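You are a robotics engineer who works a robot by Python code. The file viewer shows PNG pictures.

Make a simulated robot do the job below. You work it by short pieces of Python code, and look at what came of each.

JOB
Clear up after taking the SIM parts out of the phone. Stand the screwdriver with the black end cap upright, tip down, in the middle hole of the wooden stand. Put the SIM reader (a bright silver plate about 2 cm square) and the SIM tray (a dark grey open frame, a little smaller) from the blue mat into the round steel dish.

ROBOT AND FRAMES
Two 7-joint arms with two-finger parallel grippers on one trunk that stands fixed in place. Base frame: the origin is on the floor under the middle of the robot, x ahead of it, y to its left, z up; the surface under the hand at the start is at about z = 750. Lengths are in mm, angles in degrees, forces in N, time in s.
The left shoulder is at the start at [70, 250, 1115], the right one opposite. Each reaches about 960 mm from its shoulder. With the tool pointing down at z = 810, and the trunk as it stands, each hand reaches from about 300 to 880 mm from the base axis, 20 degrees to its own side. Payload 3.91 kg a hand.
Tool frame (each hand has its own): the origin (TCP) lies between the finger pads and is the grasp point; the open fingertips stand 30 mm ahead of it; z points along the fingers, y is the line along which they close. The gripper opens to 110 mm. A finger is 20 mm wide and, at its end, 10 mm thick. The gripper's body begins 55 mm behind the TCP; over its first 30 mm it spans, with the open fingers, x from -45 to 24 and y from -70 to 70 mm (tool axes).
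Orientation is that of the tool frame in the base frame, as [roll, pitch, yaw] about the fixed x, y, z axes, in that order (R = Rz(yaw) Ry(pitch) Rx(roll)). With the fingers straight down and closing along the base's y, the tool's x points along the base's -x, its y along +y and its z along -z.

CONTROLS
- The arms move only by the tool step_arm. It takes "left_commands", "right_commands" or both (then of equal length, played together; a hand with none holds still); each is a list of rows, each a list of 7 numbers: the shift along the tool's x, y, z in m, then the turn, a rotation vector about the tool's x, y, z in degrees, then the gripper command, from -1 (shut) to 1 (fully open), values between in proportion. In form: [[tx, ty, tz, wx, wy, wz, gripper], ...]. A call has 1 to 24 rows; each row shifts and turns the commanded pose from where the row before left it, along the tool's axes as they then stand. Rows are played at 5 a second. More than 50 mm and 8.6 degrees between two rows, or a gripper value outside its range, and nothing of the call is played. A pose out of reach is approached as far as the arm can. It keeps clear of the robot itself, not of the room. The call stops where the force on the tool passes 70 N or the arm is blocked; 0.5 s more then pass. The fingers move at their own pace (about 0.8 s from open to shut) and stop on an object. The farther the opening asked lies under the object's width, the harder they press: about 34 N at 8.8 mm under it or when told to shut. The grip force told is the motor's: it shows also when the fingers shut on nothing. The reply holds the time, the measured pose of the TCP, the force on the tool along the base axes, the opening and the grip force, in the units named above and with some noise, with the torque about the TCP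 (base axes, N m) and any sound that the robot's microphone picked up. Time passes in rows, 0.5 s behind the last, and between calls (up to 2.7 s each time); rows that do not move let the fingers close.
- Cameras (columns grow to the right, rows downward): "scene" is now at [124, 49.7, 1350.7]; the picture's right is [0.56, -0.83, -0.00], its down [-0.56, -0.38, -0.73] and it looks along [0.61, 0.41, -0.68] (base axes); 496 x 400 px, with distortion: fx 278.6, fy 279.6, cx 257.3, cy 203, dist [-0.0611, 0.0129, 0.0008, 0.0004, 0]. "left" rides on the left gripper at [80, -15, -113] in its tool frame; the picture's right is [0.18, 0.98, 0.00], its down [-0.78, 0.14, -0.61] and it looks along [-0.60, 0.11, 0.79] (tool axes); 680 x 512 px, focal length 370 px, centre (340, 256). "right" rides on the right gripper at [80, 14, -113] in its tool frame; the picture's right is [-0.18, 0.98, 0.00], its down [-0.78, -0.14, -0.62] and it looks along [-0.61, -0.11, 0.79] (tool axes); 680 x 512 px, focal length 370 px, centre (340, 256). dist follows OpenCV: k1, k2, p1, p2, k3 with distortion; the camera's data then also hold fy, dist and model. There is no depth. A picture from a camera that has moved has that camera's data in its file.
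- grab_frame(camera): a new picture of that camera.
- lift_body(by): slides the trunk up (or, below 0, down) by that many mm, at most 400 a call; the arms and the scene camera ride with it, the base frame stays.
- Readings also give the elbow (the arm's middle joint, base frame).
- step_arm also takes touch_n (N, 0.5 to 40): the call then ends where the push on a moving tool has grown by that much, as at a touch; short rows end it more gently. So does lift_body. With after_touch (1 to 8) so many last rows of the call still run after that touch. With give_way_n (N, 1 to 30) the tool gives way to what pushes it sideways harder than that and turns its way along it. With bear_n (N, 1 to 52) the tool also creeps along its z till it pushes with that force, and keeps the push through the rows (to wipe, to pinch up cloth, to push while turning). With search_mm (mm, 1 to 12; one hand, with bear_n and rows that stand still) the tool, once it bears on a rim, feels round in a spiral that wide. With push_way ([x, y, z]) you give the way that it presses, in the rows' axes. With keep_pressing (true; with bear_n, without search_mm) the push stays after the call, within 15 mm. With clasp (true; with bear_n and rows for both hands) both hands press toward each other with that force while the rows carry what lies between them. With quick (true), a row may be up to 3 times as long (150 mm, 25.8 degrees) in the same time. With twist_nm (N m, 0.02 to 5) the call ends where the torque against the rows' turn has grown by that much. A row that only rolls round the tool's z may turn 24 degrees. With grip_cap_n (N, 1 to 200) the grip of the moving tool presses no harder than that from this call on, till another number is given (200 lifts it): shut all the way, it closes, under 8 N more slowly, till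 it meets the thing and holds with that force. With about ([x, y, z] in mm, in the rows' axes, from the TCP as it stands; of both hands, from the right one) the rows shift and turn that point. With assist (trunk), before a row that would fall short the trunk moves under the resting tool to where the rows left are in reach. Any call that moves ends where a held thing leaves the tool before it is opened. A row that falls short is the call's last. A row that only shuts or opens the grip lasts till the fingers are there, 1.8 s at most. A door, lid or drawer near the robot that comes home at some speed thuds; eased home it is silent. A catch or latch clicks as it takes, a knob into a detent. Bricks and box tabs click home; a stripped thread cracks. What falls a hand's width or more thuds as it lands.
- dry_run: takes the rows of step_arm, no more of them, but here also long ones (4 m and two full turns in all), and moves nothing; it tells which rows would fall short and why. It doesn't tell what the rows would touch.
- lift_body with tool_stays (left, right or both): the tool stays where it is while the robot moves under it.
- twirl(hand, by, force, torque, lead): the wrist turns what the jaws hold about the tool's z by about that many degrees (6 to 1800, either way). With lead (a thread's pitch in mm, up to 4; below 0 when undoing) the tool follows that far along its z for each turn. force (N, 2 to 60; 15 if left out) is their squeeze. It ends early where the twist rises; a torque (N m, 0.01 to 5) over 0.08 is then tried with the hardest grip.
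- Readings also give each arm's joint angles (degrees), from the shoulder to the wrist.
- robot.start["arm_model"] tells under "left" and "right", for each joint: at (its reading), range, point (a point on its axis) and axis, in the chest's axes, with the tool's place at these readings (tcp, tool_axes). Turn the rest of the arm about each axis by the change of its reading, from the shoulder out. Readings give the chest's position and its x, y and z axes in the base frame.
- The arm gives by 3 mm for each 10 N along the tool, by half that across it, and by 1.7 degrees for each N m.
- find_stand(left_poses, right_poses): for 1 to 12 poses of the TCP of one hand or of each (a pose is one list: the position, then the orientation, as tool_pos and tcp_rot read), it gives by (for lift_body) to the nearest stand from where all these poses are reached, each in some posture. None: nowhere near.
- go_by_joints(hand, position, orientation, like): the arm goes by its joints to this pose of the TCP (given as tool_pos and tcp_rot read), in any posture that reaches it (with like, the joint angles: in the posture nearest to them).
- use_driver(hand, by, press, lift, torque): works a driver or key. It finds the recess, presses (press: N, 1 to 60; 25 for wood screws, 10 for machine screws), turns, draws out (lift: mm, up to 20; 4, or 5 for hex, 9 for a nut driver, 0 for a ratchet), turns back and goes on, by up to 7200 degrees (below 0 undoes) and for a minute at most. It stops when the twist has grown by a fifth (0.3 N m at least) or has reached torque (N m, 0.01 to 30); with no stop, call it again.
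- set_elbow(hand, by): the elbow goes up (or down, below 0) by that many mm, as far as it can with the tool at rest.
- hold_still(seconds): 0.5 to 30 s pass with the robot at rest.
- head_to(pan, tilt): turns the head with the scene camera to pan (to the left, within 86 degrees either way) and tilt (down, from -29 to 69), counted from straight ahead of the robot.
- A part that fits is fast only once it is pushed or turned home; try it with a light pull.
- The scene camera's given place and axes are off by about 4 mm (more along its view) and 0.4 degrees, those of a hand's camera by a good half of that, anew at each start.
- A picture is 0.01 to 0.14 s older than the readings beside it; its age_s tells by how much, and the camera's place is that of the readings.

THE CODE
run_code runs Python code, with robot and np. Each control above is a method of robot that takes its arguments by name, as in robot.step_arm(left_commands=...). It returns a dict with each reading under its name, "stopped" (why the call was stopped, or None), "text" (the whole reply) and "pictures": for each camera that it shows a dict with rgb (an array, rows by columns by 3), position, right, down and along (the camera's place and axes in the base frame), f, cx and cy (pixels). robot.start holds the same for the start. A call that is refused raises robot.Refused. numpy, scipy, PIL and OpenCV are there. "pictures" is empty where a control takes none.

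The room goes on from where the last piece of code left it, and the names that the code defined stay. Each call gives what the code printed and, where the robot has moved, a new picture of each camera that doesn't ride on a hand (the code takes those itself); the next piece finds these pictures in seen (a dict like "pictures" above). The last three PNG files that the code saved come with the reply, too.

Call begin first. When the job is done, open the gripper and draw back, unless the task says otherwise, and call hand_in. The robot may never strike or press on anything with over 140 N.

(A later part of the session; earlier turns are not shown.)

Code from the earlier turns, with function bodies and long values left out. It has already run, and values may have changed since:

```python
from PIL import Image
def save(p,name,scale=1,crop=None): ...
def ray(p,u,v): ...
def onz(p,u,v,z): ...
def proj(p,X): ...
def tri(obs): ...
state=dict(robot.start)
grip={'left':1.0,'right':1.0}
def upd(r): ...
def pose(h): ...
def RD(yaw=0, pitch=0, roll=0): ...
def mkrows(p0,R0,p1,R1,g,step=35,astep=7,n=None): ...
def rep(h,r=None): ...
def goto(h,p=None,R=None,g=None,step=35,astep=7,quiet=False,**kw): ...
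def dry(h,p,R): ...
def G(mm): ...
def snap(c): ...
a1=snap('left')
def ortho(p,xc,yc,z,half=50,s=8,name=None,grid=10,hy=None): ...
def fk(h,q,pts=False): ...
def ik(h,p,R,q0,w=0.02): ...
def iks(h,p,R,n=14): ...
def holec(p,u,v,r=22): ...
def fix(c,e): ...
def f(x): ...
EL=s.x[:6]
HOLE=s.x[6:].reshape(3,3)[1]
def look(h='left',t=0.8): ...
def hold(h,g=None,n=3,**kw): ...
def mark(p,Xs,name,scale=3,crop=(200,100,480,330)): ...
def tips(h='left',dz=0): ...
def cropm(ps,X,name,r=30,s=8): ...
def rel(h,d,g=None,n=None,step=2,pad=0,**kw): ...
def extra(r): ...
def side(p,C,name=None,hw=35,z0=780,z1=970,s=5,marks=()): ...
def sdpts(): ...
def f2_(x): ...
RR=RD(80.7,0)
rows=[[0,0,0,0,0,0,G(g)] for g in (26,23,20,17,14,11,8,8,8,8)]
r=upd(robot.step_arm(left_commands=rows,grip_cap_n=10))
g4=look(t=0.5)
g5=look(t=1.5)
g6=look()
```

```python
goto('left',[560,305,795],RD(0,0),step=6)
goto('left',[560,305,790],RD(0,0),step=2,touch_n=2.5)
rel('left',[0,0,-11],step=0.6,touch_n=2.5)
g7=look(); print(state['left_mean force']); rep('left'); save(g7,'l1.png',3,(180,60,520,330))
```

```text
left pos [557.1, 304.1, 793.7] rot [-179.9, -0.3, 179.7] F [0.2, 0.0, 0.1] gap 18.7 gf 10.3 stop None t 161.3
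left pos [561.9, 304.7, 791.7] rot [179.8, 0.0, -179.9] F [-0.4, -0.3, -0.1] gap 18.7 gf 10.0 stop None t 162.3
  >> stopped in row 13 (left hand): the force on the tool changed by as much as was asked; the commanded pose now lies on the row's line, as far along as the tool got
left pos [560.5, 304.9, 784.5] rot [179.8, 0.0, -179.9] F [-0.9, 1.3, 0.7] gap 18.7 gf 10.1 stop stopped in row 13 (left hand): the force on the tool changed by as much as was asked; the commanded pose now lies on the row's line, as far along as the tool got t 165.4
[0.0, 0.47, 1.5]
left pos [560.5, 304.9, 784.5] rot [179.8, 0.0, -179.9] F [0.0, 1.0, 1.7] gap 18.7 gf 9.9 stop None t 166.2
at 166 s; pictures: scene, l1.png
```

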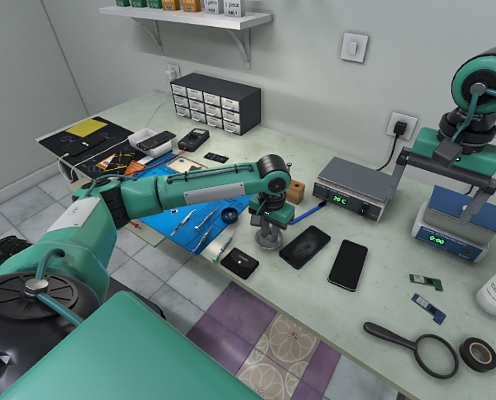

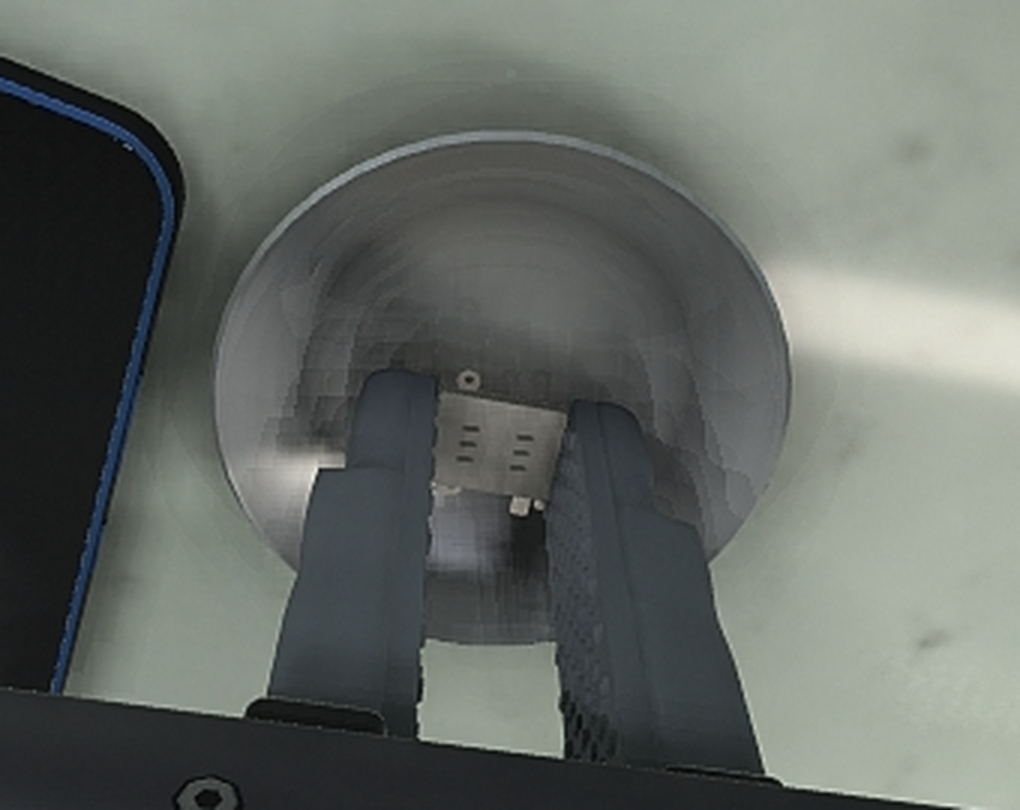

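```python
rel('left',[-1,0,1.5],pad=2)
hold('left',G(24),n=5)
g8=look(t=0.5); save(g8,'l1.png',3,(180,60,520,330))
rel('left',[0,0,55],step=6)
g9=look(); save(g9,'l2.png',3,(180,60,520,330))
```

```text
>> left_mean force: [-0.09, -0.18, 0.21]
left pos [559.4, 305.5, 786.2] rot [179.8, 0.0, -179.9] F [0.2, -0.4, 0.0] gap 18.7 gf 10.8 stop None t 166.9
  >> left_mean force: [0.04, -0.13, 0.1]
left pos [559.4, 305.8, 786.0] rot [179.8, 0.0, -179.9] F [0.1, 0.0, 0.6] gap 23.7 gf 0.0 stop None t 168.3
left pos [559.9, 305.9, 840.8] rot [179.8, 0.0, -179.9] F [-1.1, 0.3, -0.4] gap 23.7 gf 0.1 stop None t 171.4
at 172 s; pictures: scene, l1.png, l2.png
```

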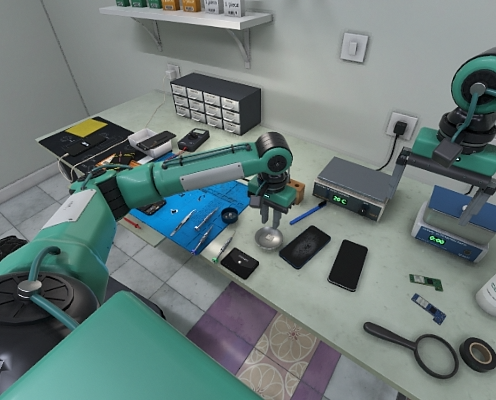

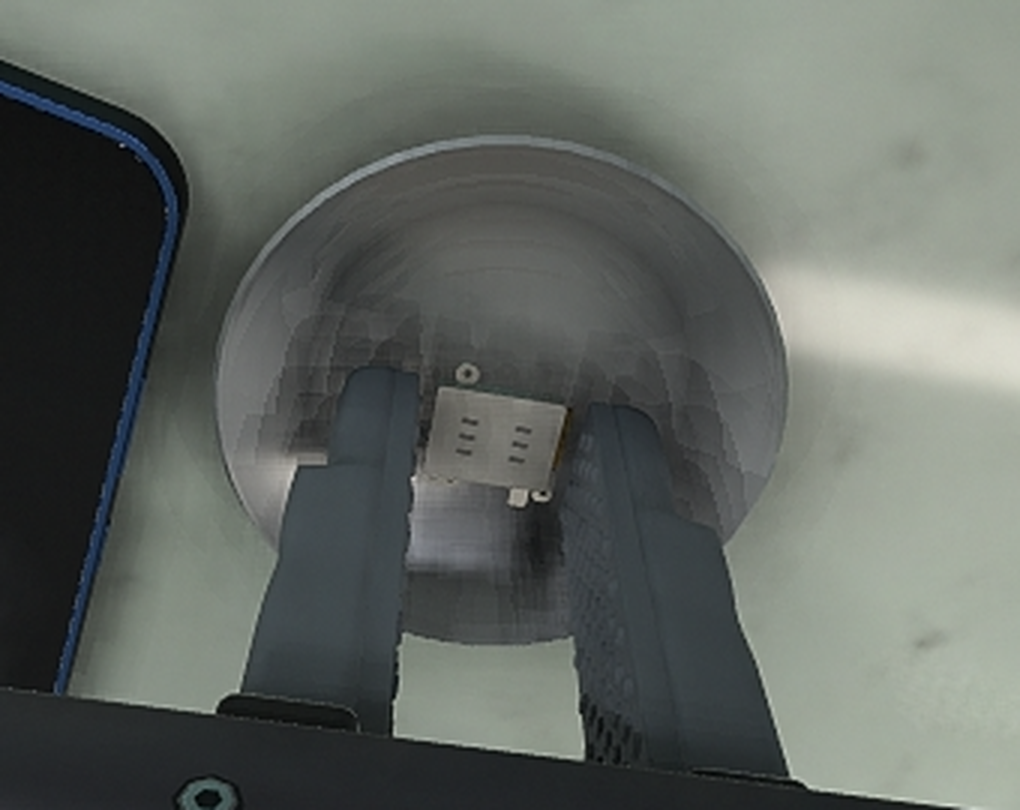

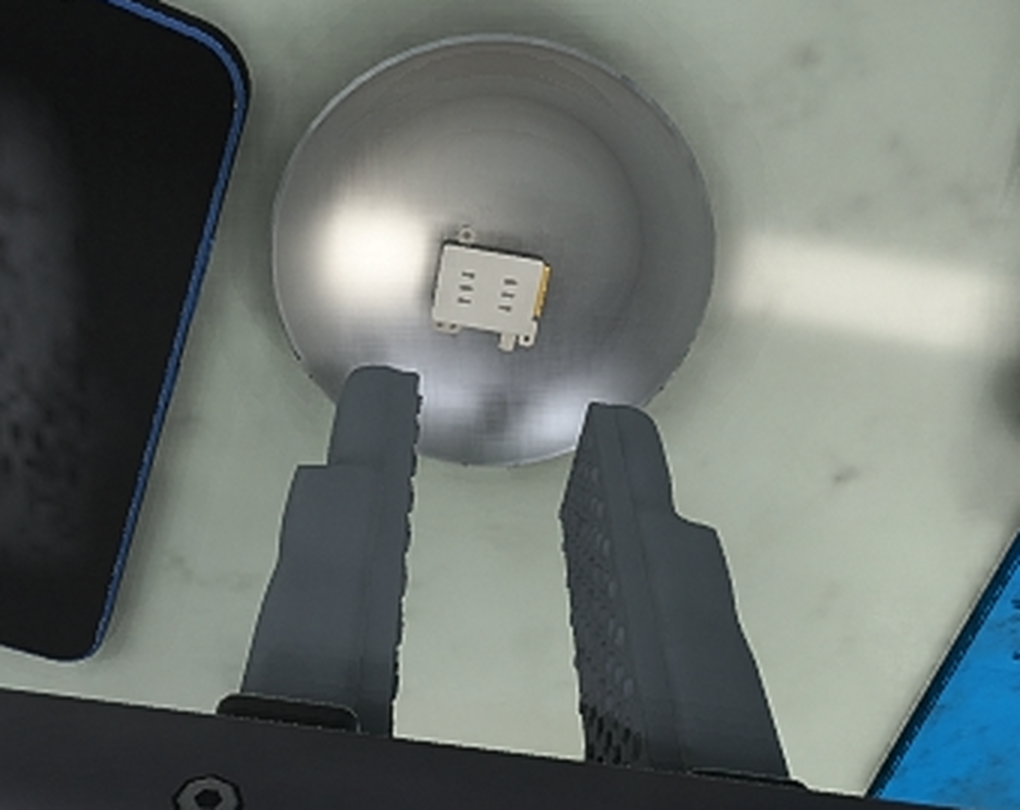

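```python
goto('left',[550,650,840],RD(0,0),g=G(26),step=30)
goto('left',[550,650,802],RD(0,0),step=6)
h1=look(); rep('left')
ortho(h1,552,650,754,28,14,'o1.png',hy=38,grid=5)
mark(h1,tips()+tips(dz=18),'l1.png',4)
```

```text
left pos [550.2, 648.1, 839.4] rot [-179.6, 0.2, -179.9] F [-0.2, 0.1, 0.6] gap 25.8 gf 0.0 stop None t 175.0
left pos [550.1, 652.5, 801.7] rot [179.7, 0.2, -179.9] F [0.7, 0.6, -0.3] gap 25.8 gf 0.1 stop None t 176.7
left pos [550.1, 652.4, 801.9] rot [179.6, 0.2, -179.9] F [0.1, 0.4, -0.8] gap 25.8 gf 0.1 stop None t 177.5
at 178 s; pictures: scene, o1.png, l1.png
```

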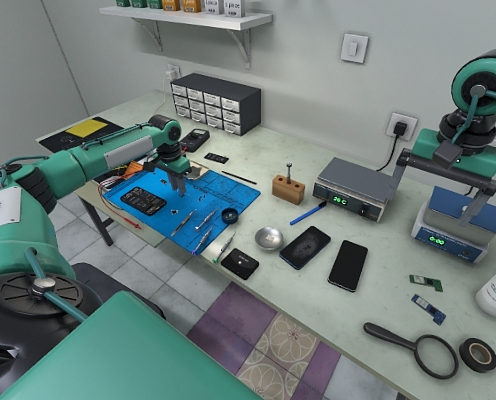

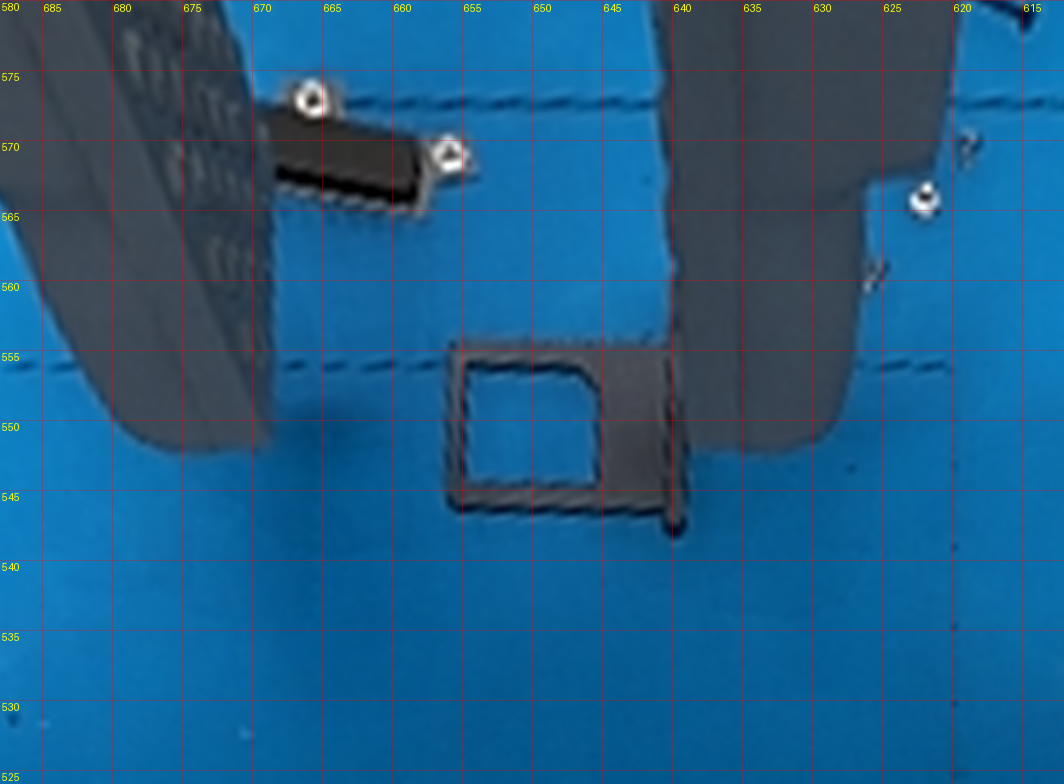

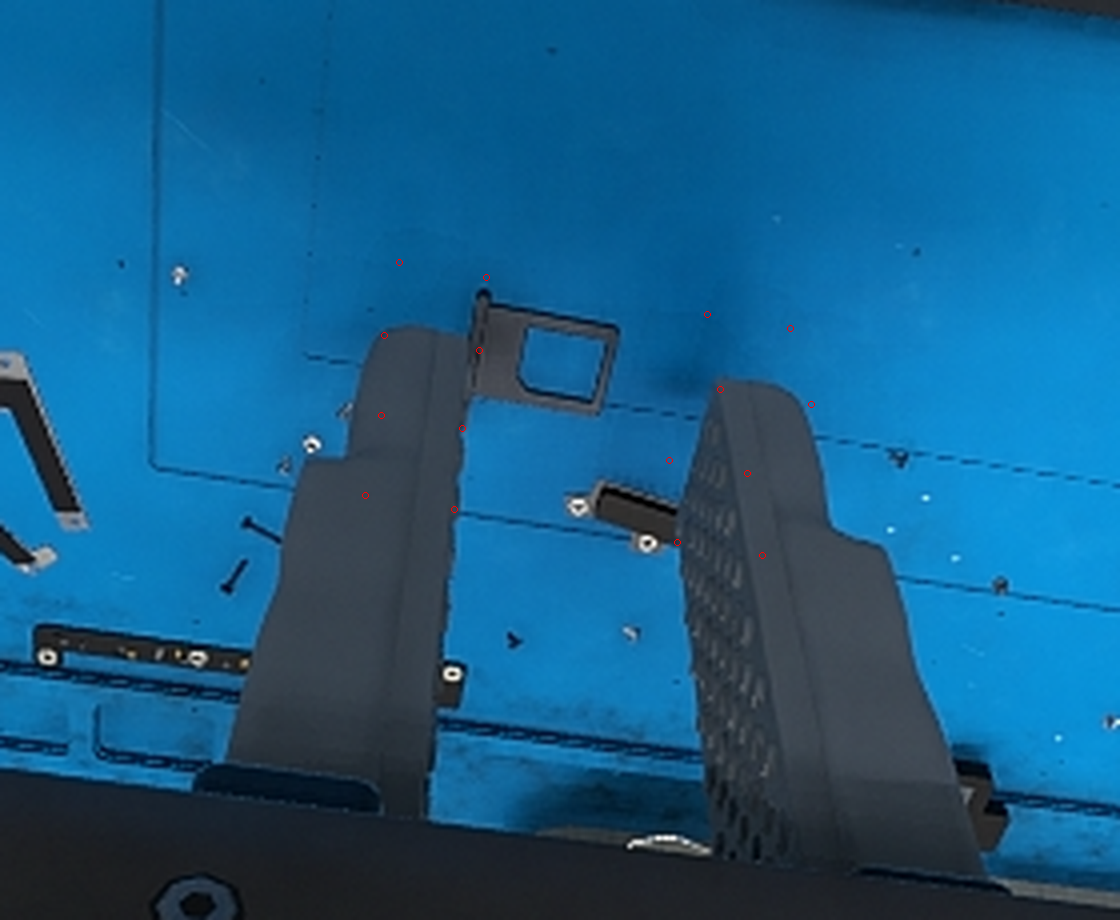

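```python
rel('left',[-0.5,-3.8,-12],step=2,pad=3,touch_n=3)
h2=look(); rep('left')
mark(h2,tips()+tips(dz=6),'l1.png',6,(260,150,440,280))
```

```text
>> left_mean force: [-0.03, -0.11, -0.14]
left pos [548.7, 647.3, 789.5] rot [179.6, 0.2, -179.9] F [-0.6, 0.1, -0.7] gap 25.8 gf 0.0 stop None t 179.7
left pos [548.8, 647.3, 789.6] rot [179.6, 0.2, -179.9] F [0.5, -0.2, 0.0] gap 25.8 gf 0.1 stop None t 180.5
at 181 s; pictures: scene, l1.png
```

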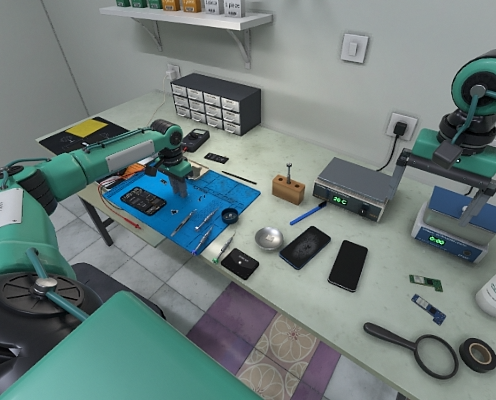

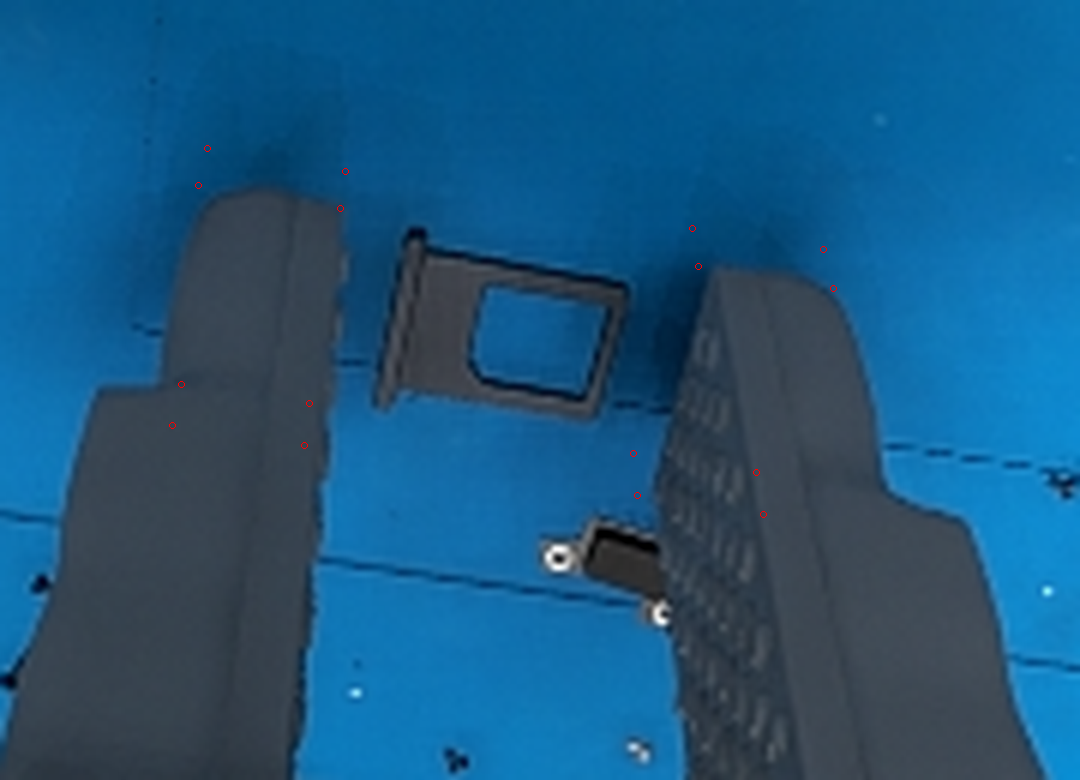

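```python
rel('left',[0,0,-9],step=0.6,touch_n=2.5)
upd(robot.hold_still(seconds=1)); print(state['left_mean force'])
for i in range(4):
    if state['left_mean force'][2]>0.8: break
    rel('left',[0,0,-0.3],pad=4)
h3=look(t=0.5); save(h3,'l1.png',6,(260,150,440,280))
```

```text
>> stopped in row 15 (left hand): the force on the tool changed by as much as was asked; the commanded pose now lies on the row's line, as far along as the tool got
left pos [548.8, 648.4, 783.2] rot [179.7, 0.2, -179.9] F [0.1, -0.6, 1.1] gap 25.7 gf 0.1 stop stopped in row 15 (left hand): the force on the tool changed by as much as was asked; the commanded pose now lies on the row's line, as far along as the tool got t 184.0
[-0.46, -0.09, 1.07]
at 185 s; pictures: scene, l1.png
```

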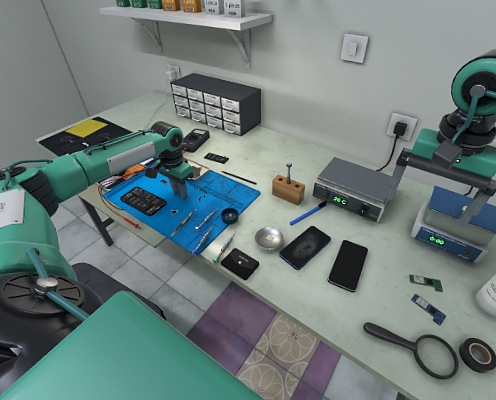

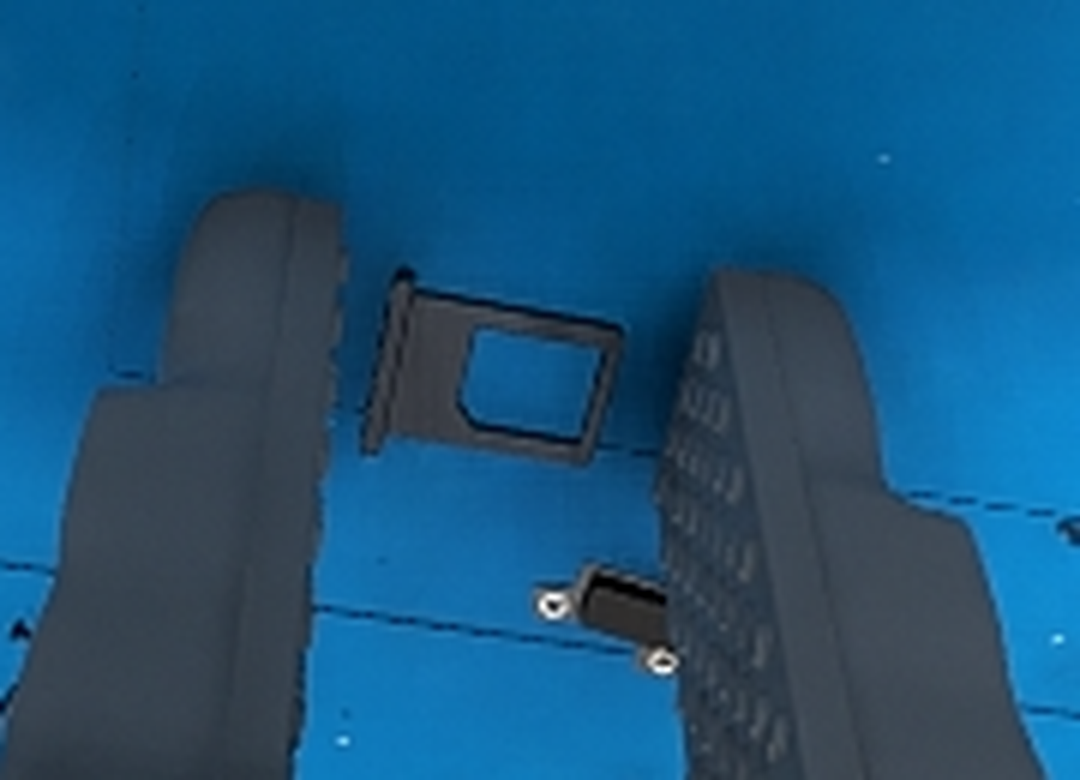

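```python
rows=[[0,0,0,0,0,0,G(g)] for g in (22,19,16,13,10,7,7,7,7)]
r=upd(robot.step_arm(left_commands=rows,grip_cap_n=9)); grip['left']=G(7); extra(r); rep('left')
h4=look(t=0.5); save(h4,'l1.png',6,(260,150,440,280))
if 14<state['left_finger_gap']<20:
    rel('left',[0,0,10],step=1.5,pad=2)
    h5=look(t=1.5); rep('left'); save(h5,'l2.png',6,(260,150,440,280))
```

```text
>> left_mean force: [-0.13, 0.05, 0.19]
left pos [548.8, 648.2, 783.6] rot [179.9, -0.1, 179.9] F [-0.4, -1.2, -0.2] gap 17.4 gf 10.5 stop None t 187.8
  >> left_mean force: [0.05, -0.19, 0.11]
left pos [547.7, 648.2, 792.7] rot [179.9, -0.1, 179.9] F [0.4, 0.5, -0.4] gap 17.4 gf 10.2 stop None t 190.2
left pos [547.6, 648.1, 792.6] rot [179.9, -0.1, 179.9] F [-0.4, 0.4, -0.1] gap 17.4 gf 10.4 stop None t 191.7
at 192 s; pictures: scene, l1.png, l2.png
```

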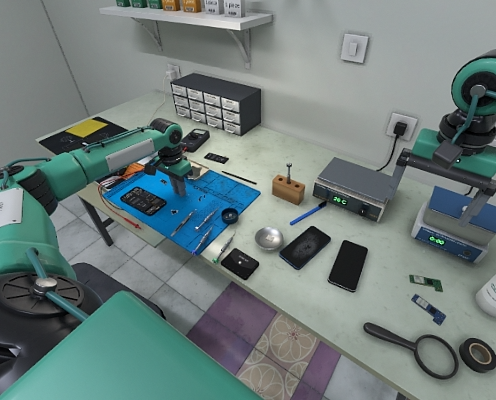

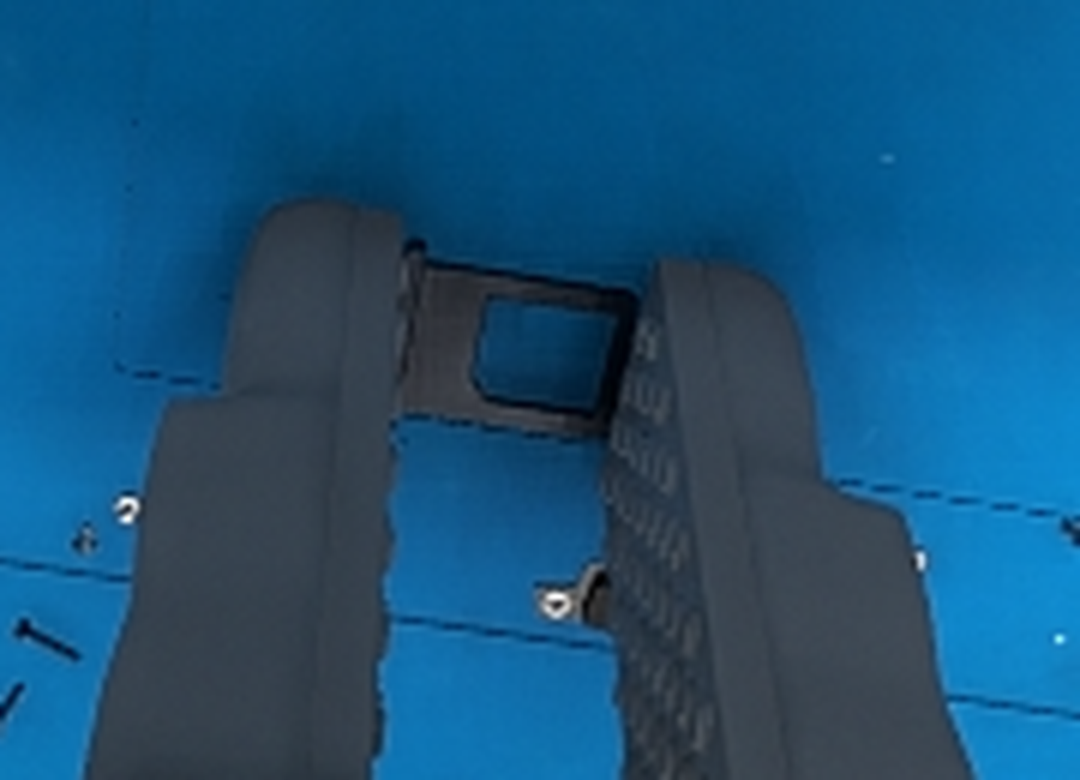

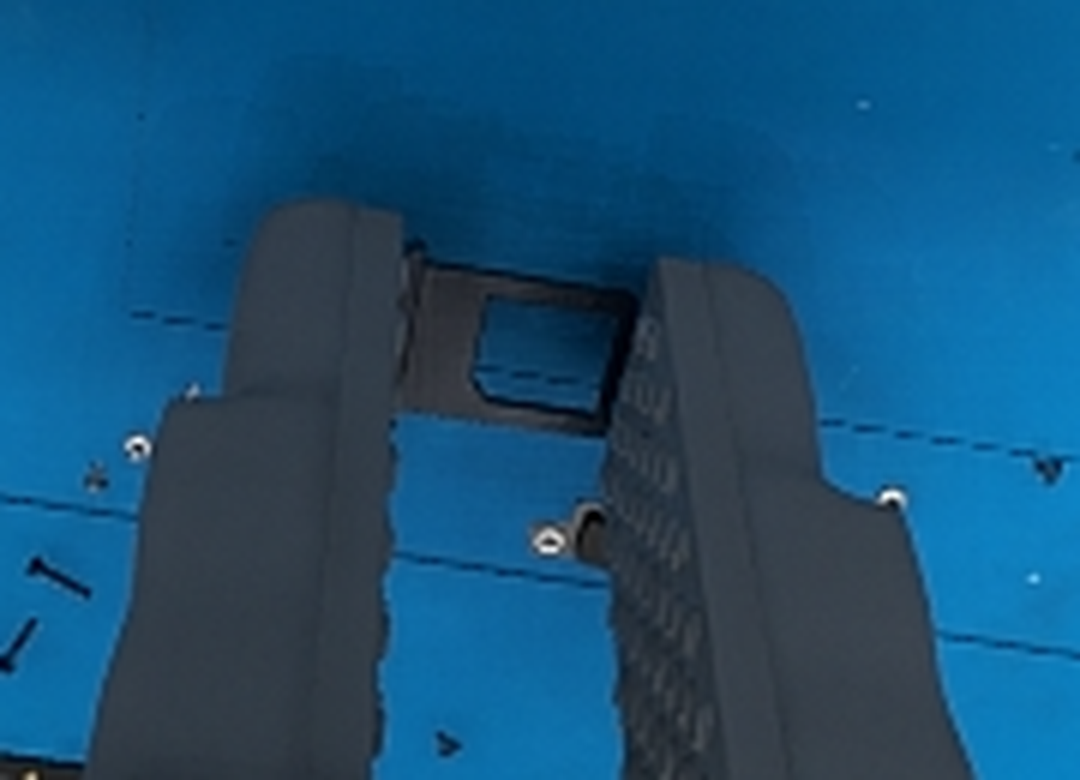

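```python
goto('left',[547,648,835],RD(0,0),step=10)
goto('left',[541,305,835],RD(0,0),step=18)
goto('left',[541,305,802],RD(0,0),step=5)
h6=look(); rep('left'); mark(h6,tips()+tips(dz=19),'l1.png',3,(180,60,520,330))
ortho(h6,553,305,753,45,9,'o1.png',hy=50,grid=10)
```

```text
left pos [549.2, 647.3, 835.6] rot [179.9, -0.1, 179.9] F [0.5, 0.2, 0.8] gap 17.4 gf 10.1 stop None t 193.2
left pos [541.1, 305.3, 835.8] rot [179.9, -0.1, 179.9] F [0.8, 0.1, -0.4] gap 17.4 gf 10.6 stop None t 197.7
left pos [540.6, 305.4, 801.5] rot [179.9, -0.1, 179.9] F [0.5, -0.7, -0.7] gap 17.4 gf 9.9 stop None t 199.6
left pos [540.6, 305.5, 801.7] rot [179.9, -0.1, 179.9] F [-0.4, -0.4, -0.2] gap 17.4 gf 9.9 stop None t 200.4
at 200 s; pictures: scene, l1.png, o1.png
```

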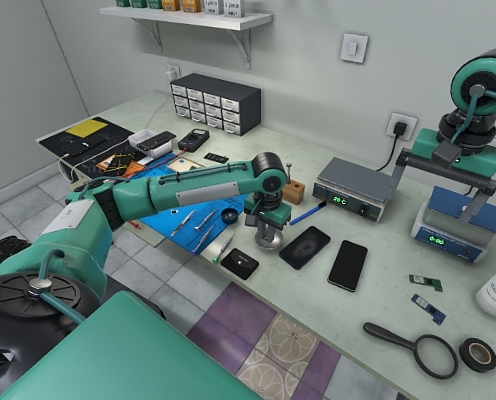

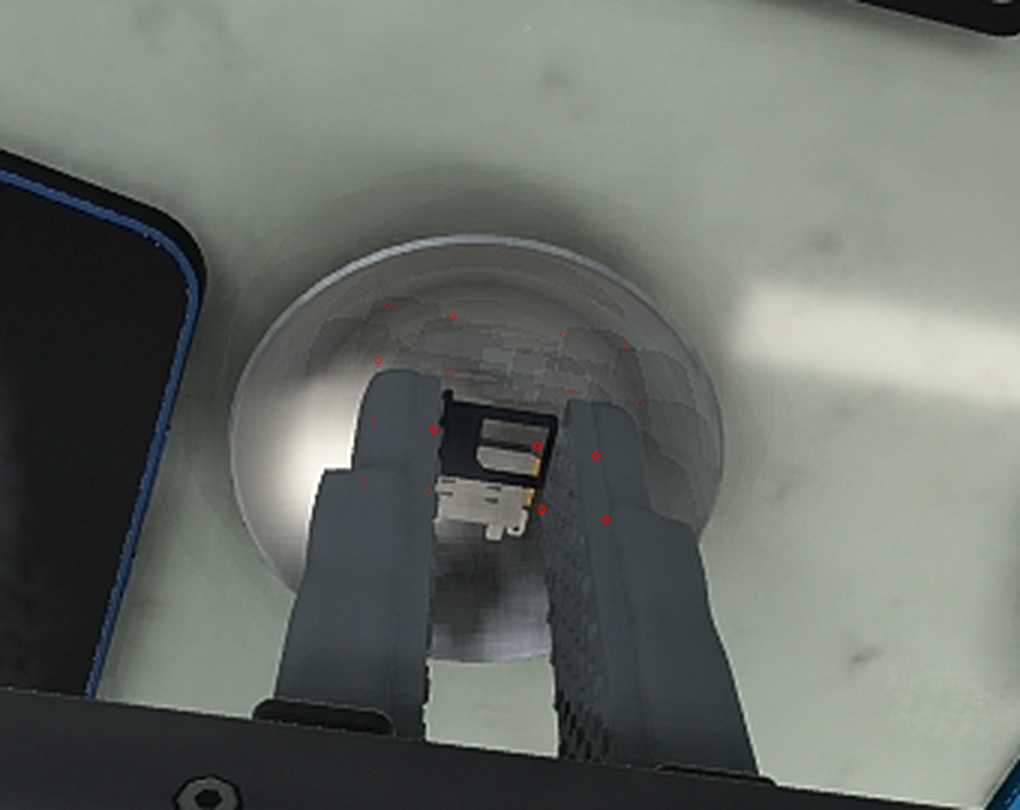

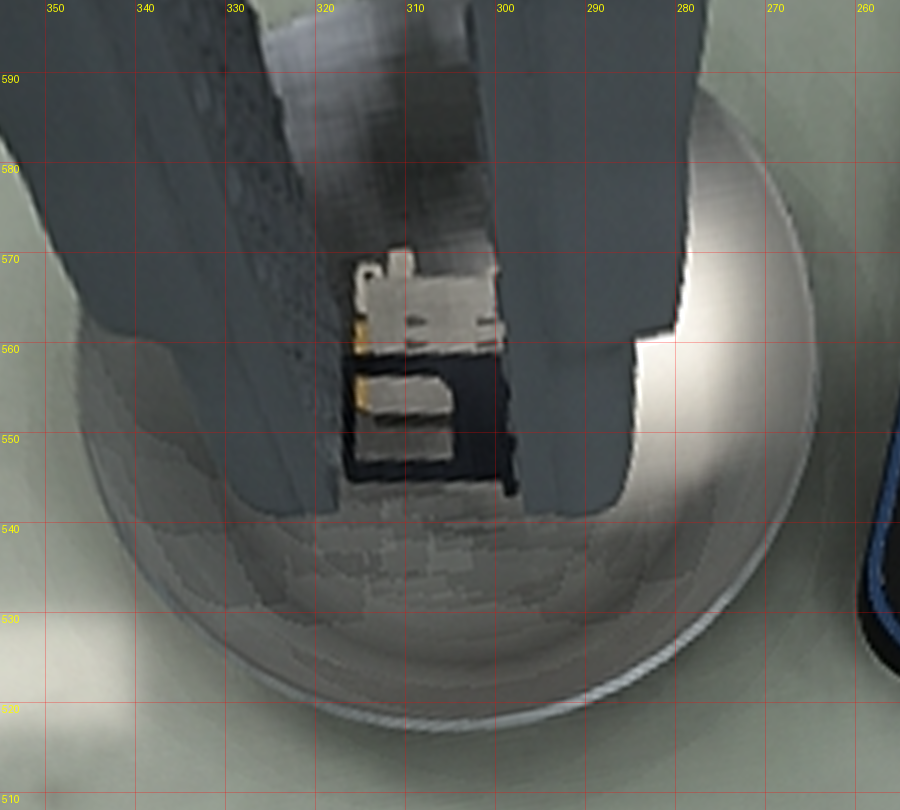

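```python
rel('left',[0,0,-9],step=1.5,touch_n=2.5)
if not state['stopped']: rel('left',[0,0,-11],step=0.6,touch_n=2.5)
h7=look(); print(state['left_mean force']); rep('left'); save(h7,'l1.png',3,(180,60,520,330))
```

```text
left pos [540.6, 304.5, 792.0] rot [179.9, -0.1, 179.9] F [0.5, 0.2, -0.6] gap 17.4 gf 10.3 stop None t 202.1
  >> stopped in row 13 (left hand): the force on the tool changed by as much as was asked; the commanded pose now lies on the row's line, as far along as the tool got
left pos [542.0, 305.4, 786.7] rot [180.0, -0.1, 179.9] F [0.3, 0.0, 0.4] gap 17.4 gf 10.6 stop stopped in row 13 (left hand): the force on the tool changed by as much as was asked; the commanded pose now lies on the row's line, as far along as the tool got t 205.2
[-0.1, -0.25, 0.95]
left pos [542.0, 305.5, 786.7] rot [180.0, -0.1, 179.9] F [0.0, -0.2, 0.3] gap 17.4 gf 10.4 stop None t 206.0
at 206 s; pictures: scene, l1.png
```

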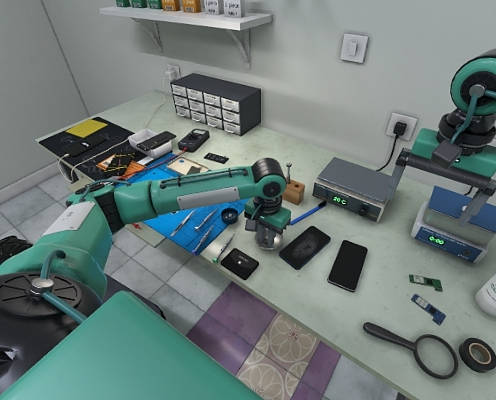

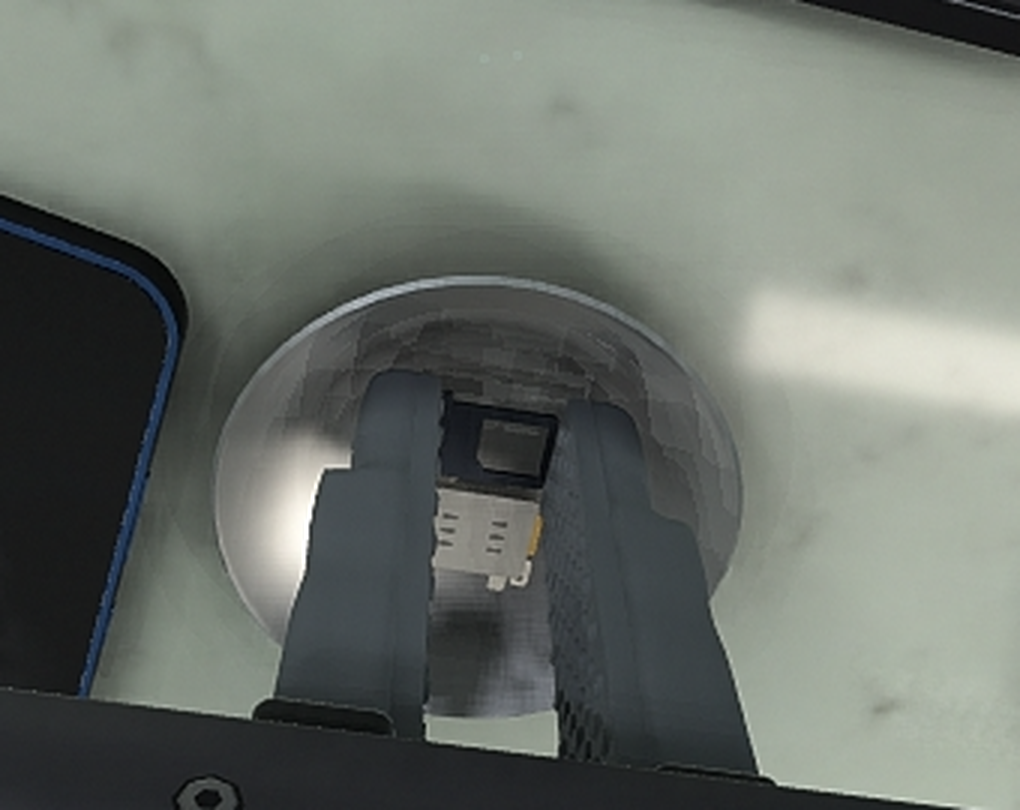

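```python
rel('left',[0,0,1.6],pad=2)
hold('left',G(22),n=5)
h8=look(t=0.5); save(h8,'l1.png',3,(180,60,520,330))
rel('left',[0,0,55],step=6)
h9=look(); save(h9,'l2.png',3,(180,60,520,330))
```

```text
>> left_mean force: [-0.3, 0.15, -0.22]
left pos [541.2, 305.0, 786.8] rot [179.9, -0.1, 179.9] F [0.1, -0.2, 0.3] gap 17.4 gf 10.1 stop None t 206.6
  >> left_mean force: [0.04, 0.06, 0.03]
left pos [541.3, 305.1, 786.9] rot [-179.8, 0.0, -179.6] F [-1.3, -0.3, 0.2] gap 24.7 gf 0.0 stop None t 208.7
left pos [540.9, 304.5, 844.8] rot [-179.8, 0.4, -179.7] F [0.5, -0.2, 0.1] gap 24.5 gf 0.0 stop None t 212.0
at 213 s; pictures: scene, l1.png, l2.png
```

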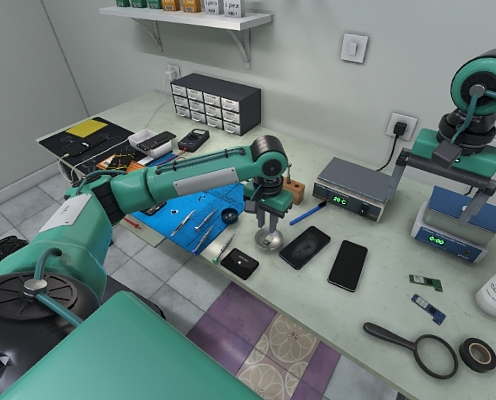

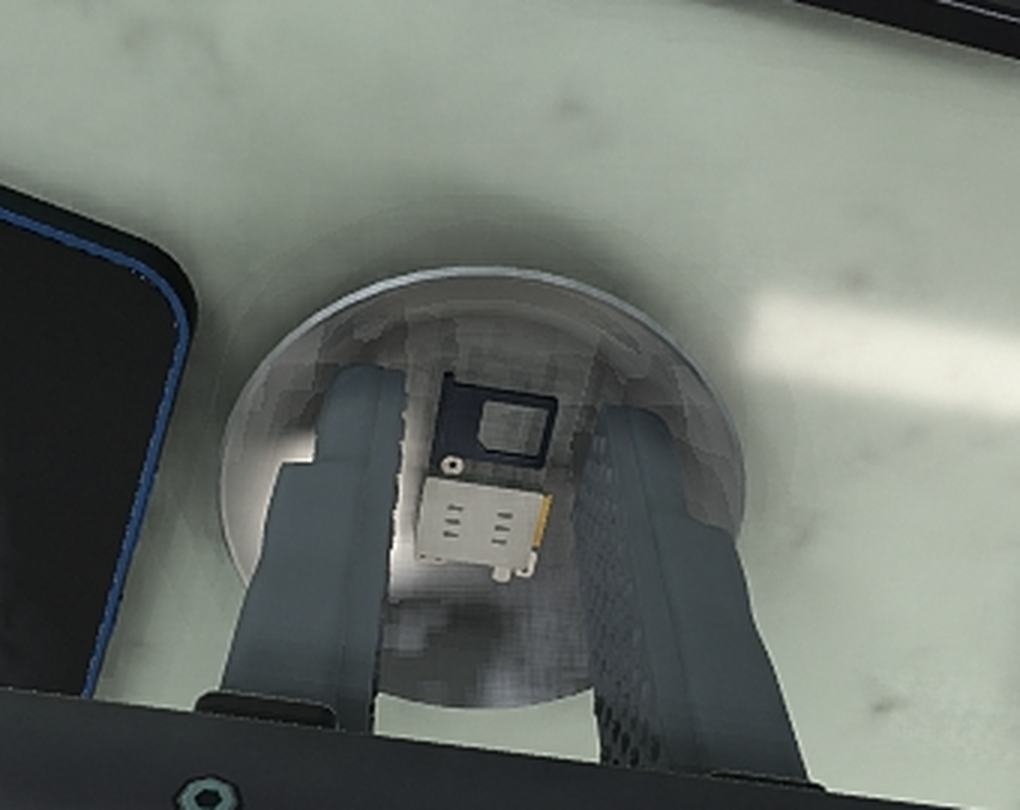

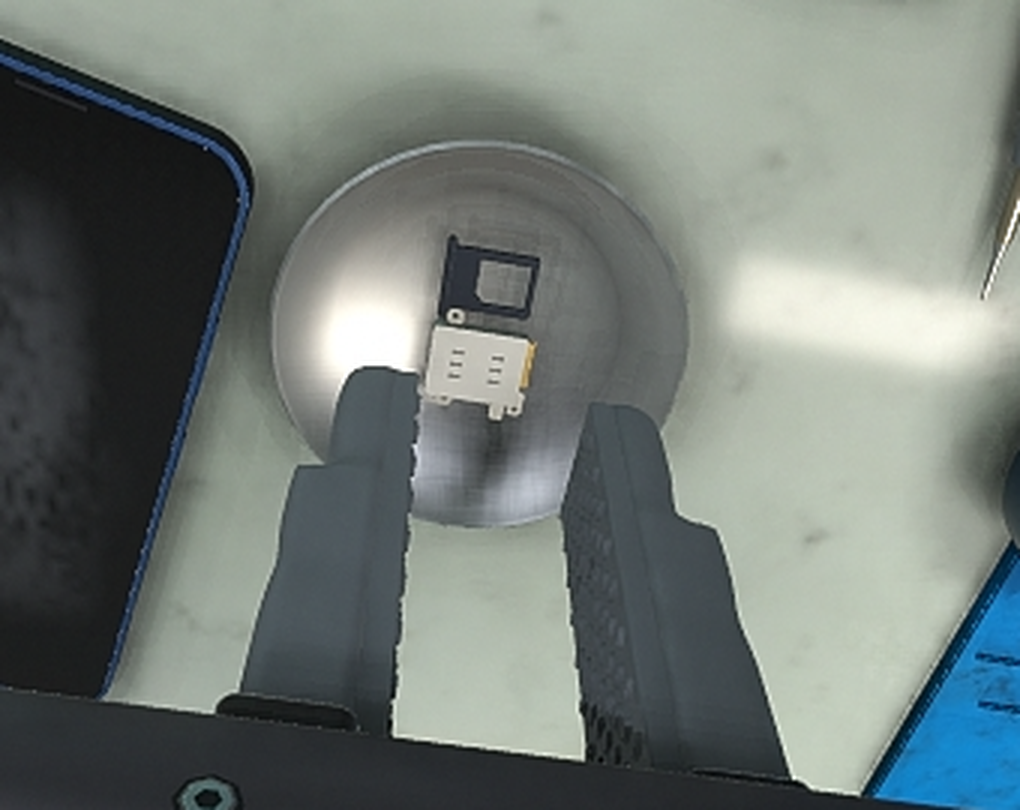

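```python
goto('left',[560,330,960],RD(0,0),g=1.0,grip_cap_n=200)
goto('left',[620,350,960],RD(0,30))
k1=look(); i1=side(k1,HOLE,hw=55,z0=750,z1=900,s=5,marks=[HOLE])
goto('left',[520,500,980],RD(0,0))
goto('left',[531,700,880],RD(0,0))
k2=look()
goto('left',[480,560,1000],RD(0,0))
goto('left',[400,430,1030],RD(0,0))
k3=look()
i1.save('o1.png')
A=ortho(fix(a1,EL),545,680,753,55,4,hy=120,grid=50);B=ortho(k2,545,680,753,55,4,hy=120,grid=50)
Image.fromarray(np.vstack([A,B])).save('m.png')
save(k3,'l1.png',2,(0,0,680,340))
```

```text
left pos [559.4, 331.7, 961.7] rot [-179.7, 0.1, -179.9] F [0.0, -0.5, 0.5] gap 109.9 gf 0.0 stop None t 214.2
left pos [620.6, 346.5, 958.4] rot [179.6, 29.8, 179.4] F [0.2, -0.5, -0.4] gap 109.9 gf 0.0 stop None t 215.7
right of view = [ 0.09 -1.    0.  ]
left pos [519.2, 500.9, 979.0] rot [-179.7, 0.1, -179.9] F [0.1, -0.4, -0.2] gap 109.9 gf 0.1 stop None t 218.1
left pos [530.7, 700.4, 881.7] rot [179.9, -0.1, -180.0] F [0.0, 0.2, 0.1] gap 109.9 gf 0.1 stop None t 220.0
left pos [481.9, 559.8, 1000.4] rot [179.7, 0.2, -179.9] F [0.1, 0.2, 0.1] gap 109.9 gf 0.0 stop None t 222.4
left pos [397.3, 430.3, 1029.2] rot [-179.8, 0.1, -179.9] F [-0.8, -1.0, 0.4] gap 109.9 gf 0.1 stop None t 223.8
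at 225 s; pictures: scene, o1.png, m.png, l1.png
```

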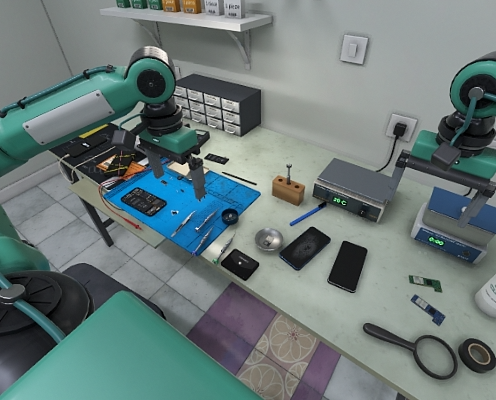

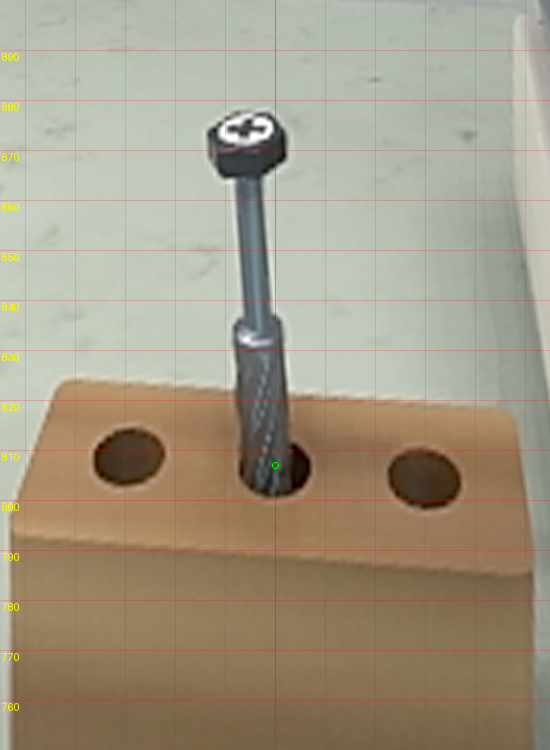

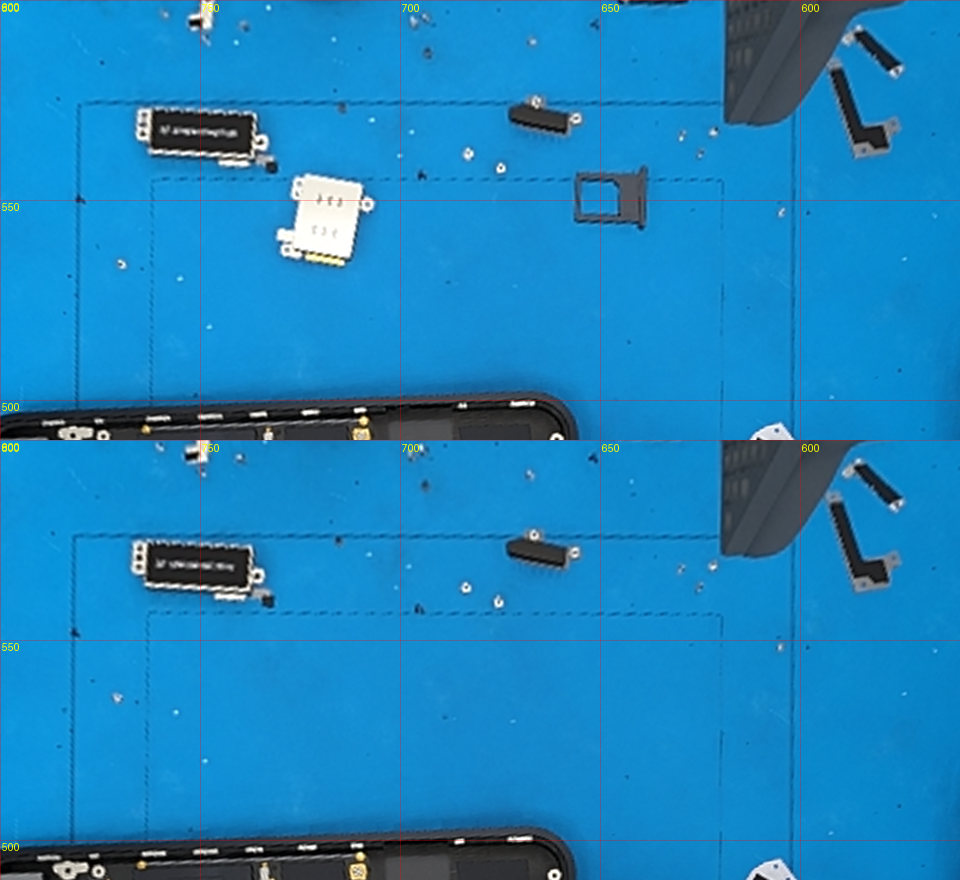

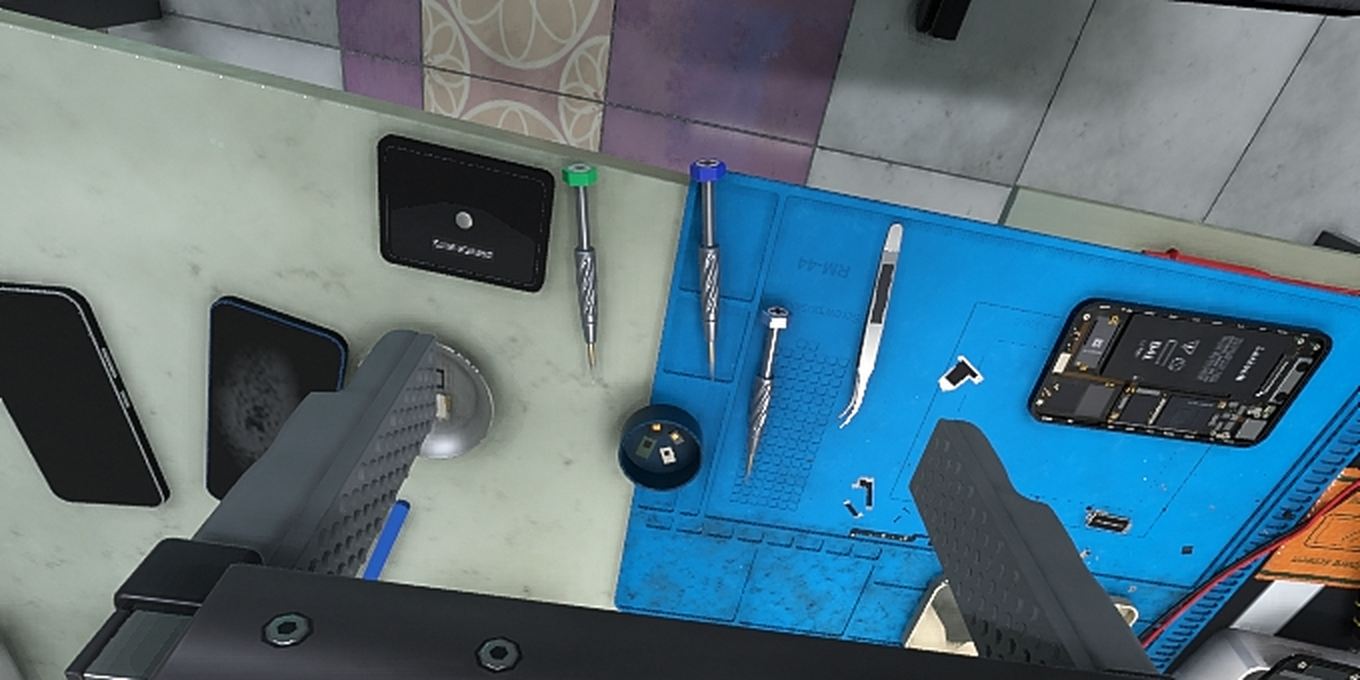

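Request:
hand_in()

```text
Handed in.
```

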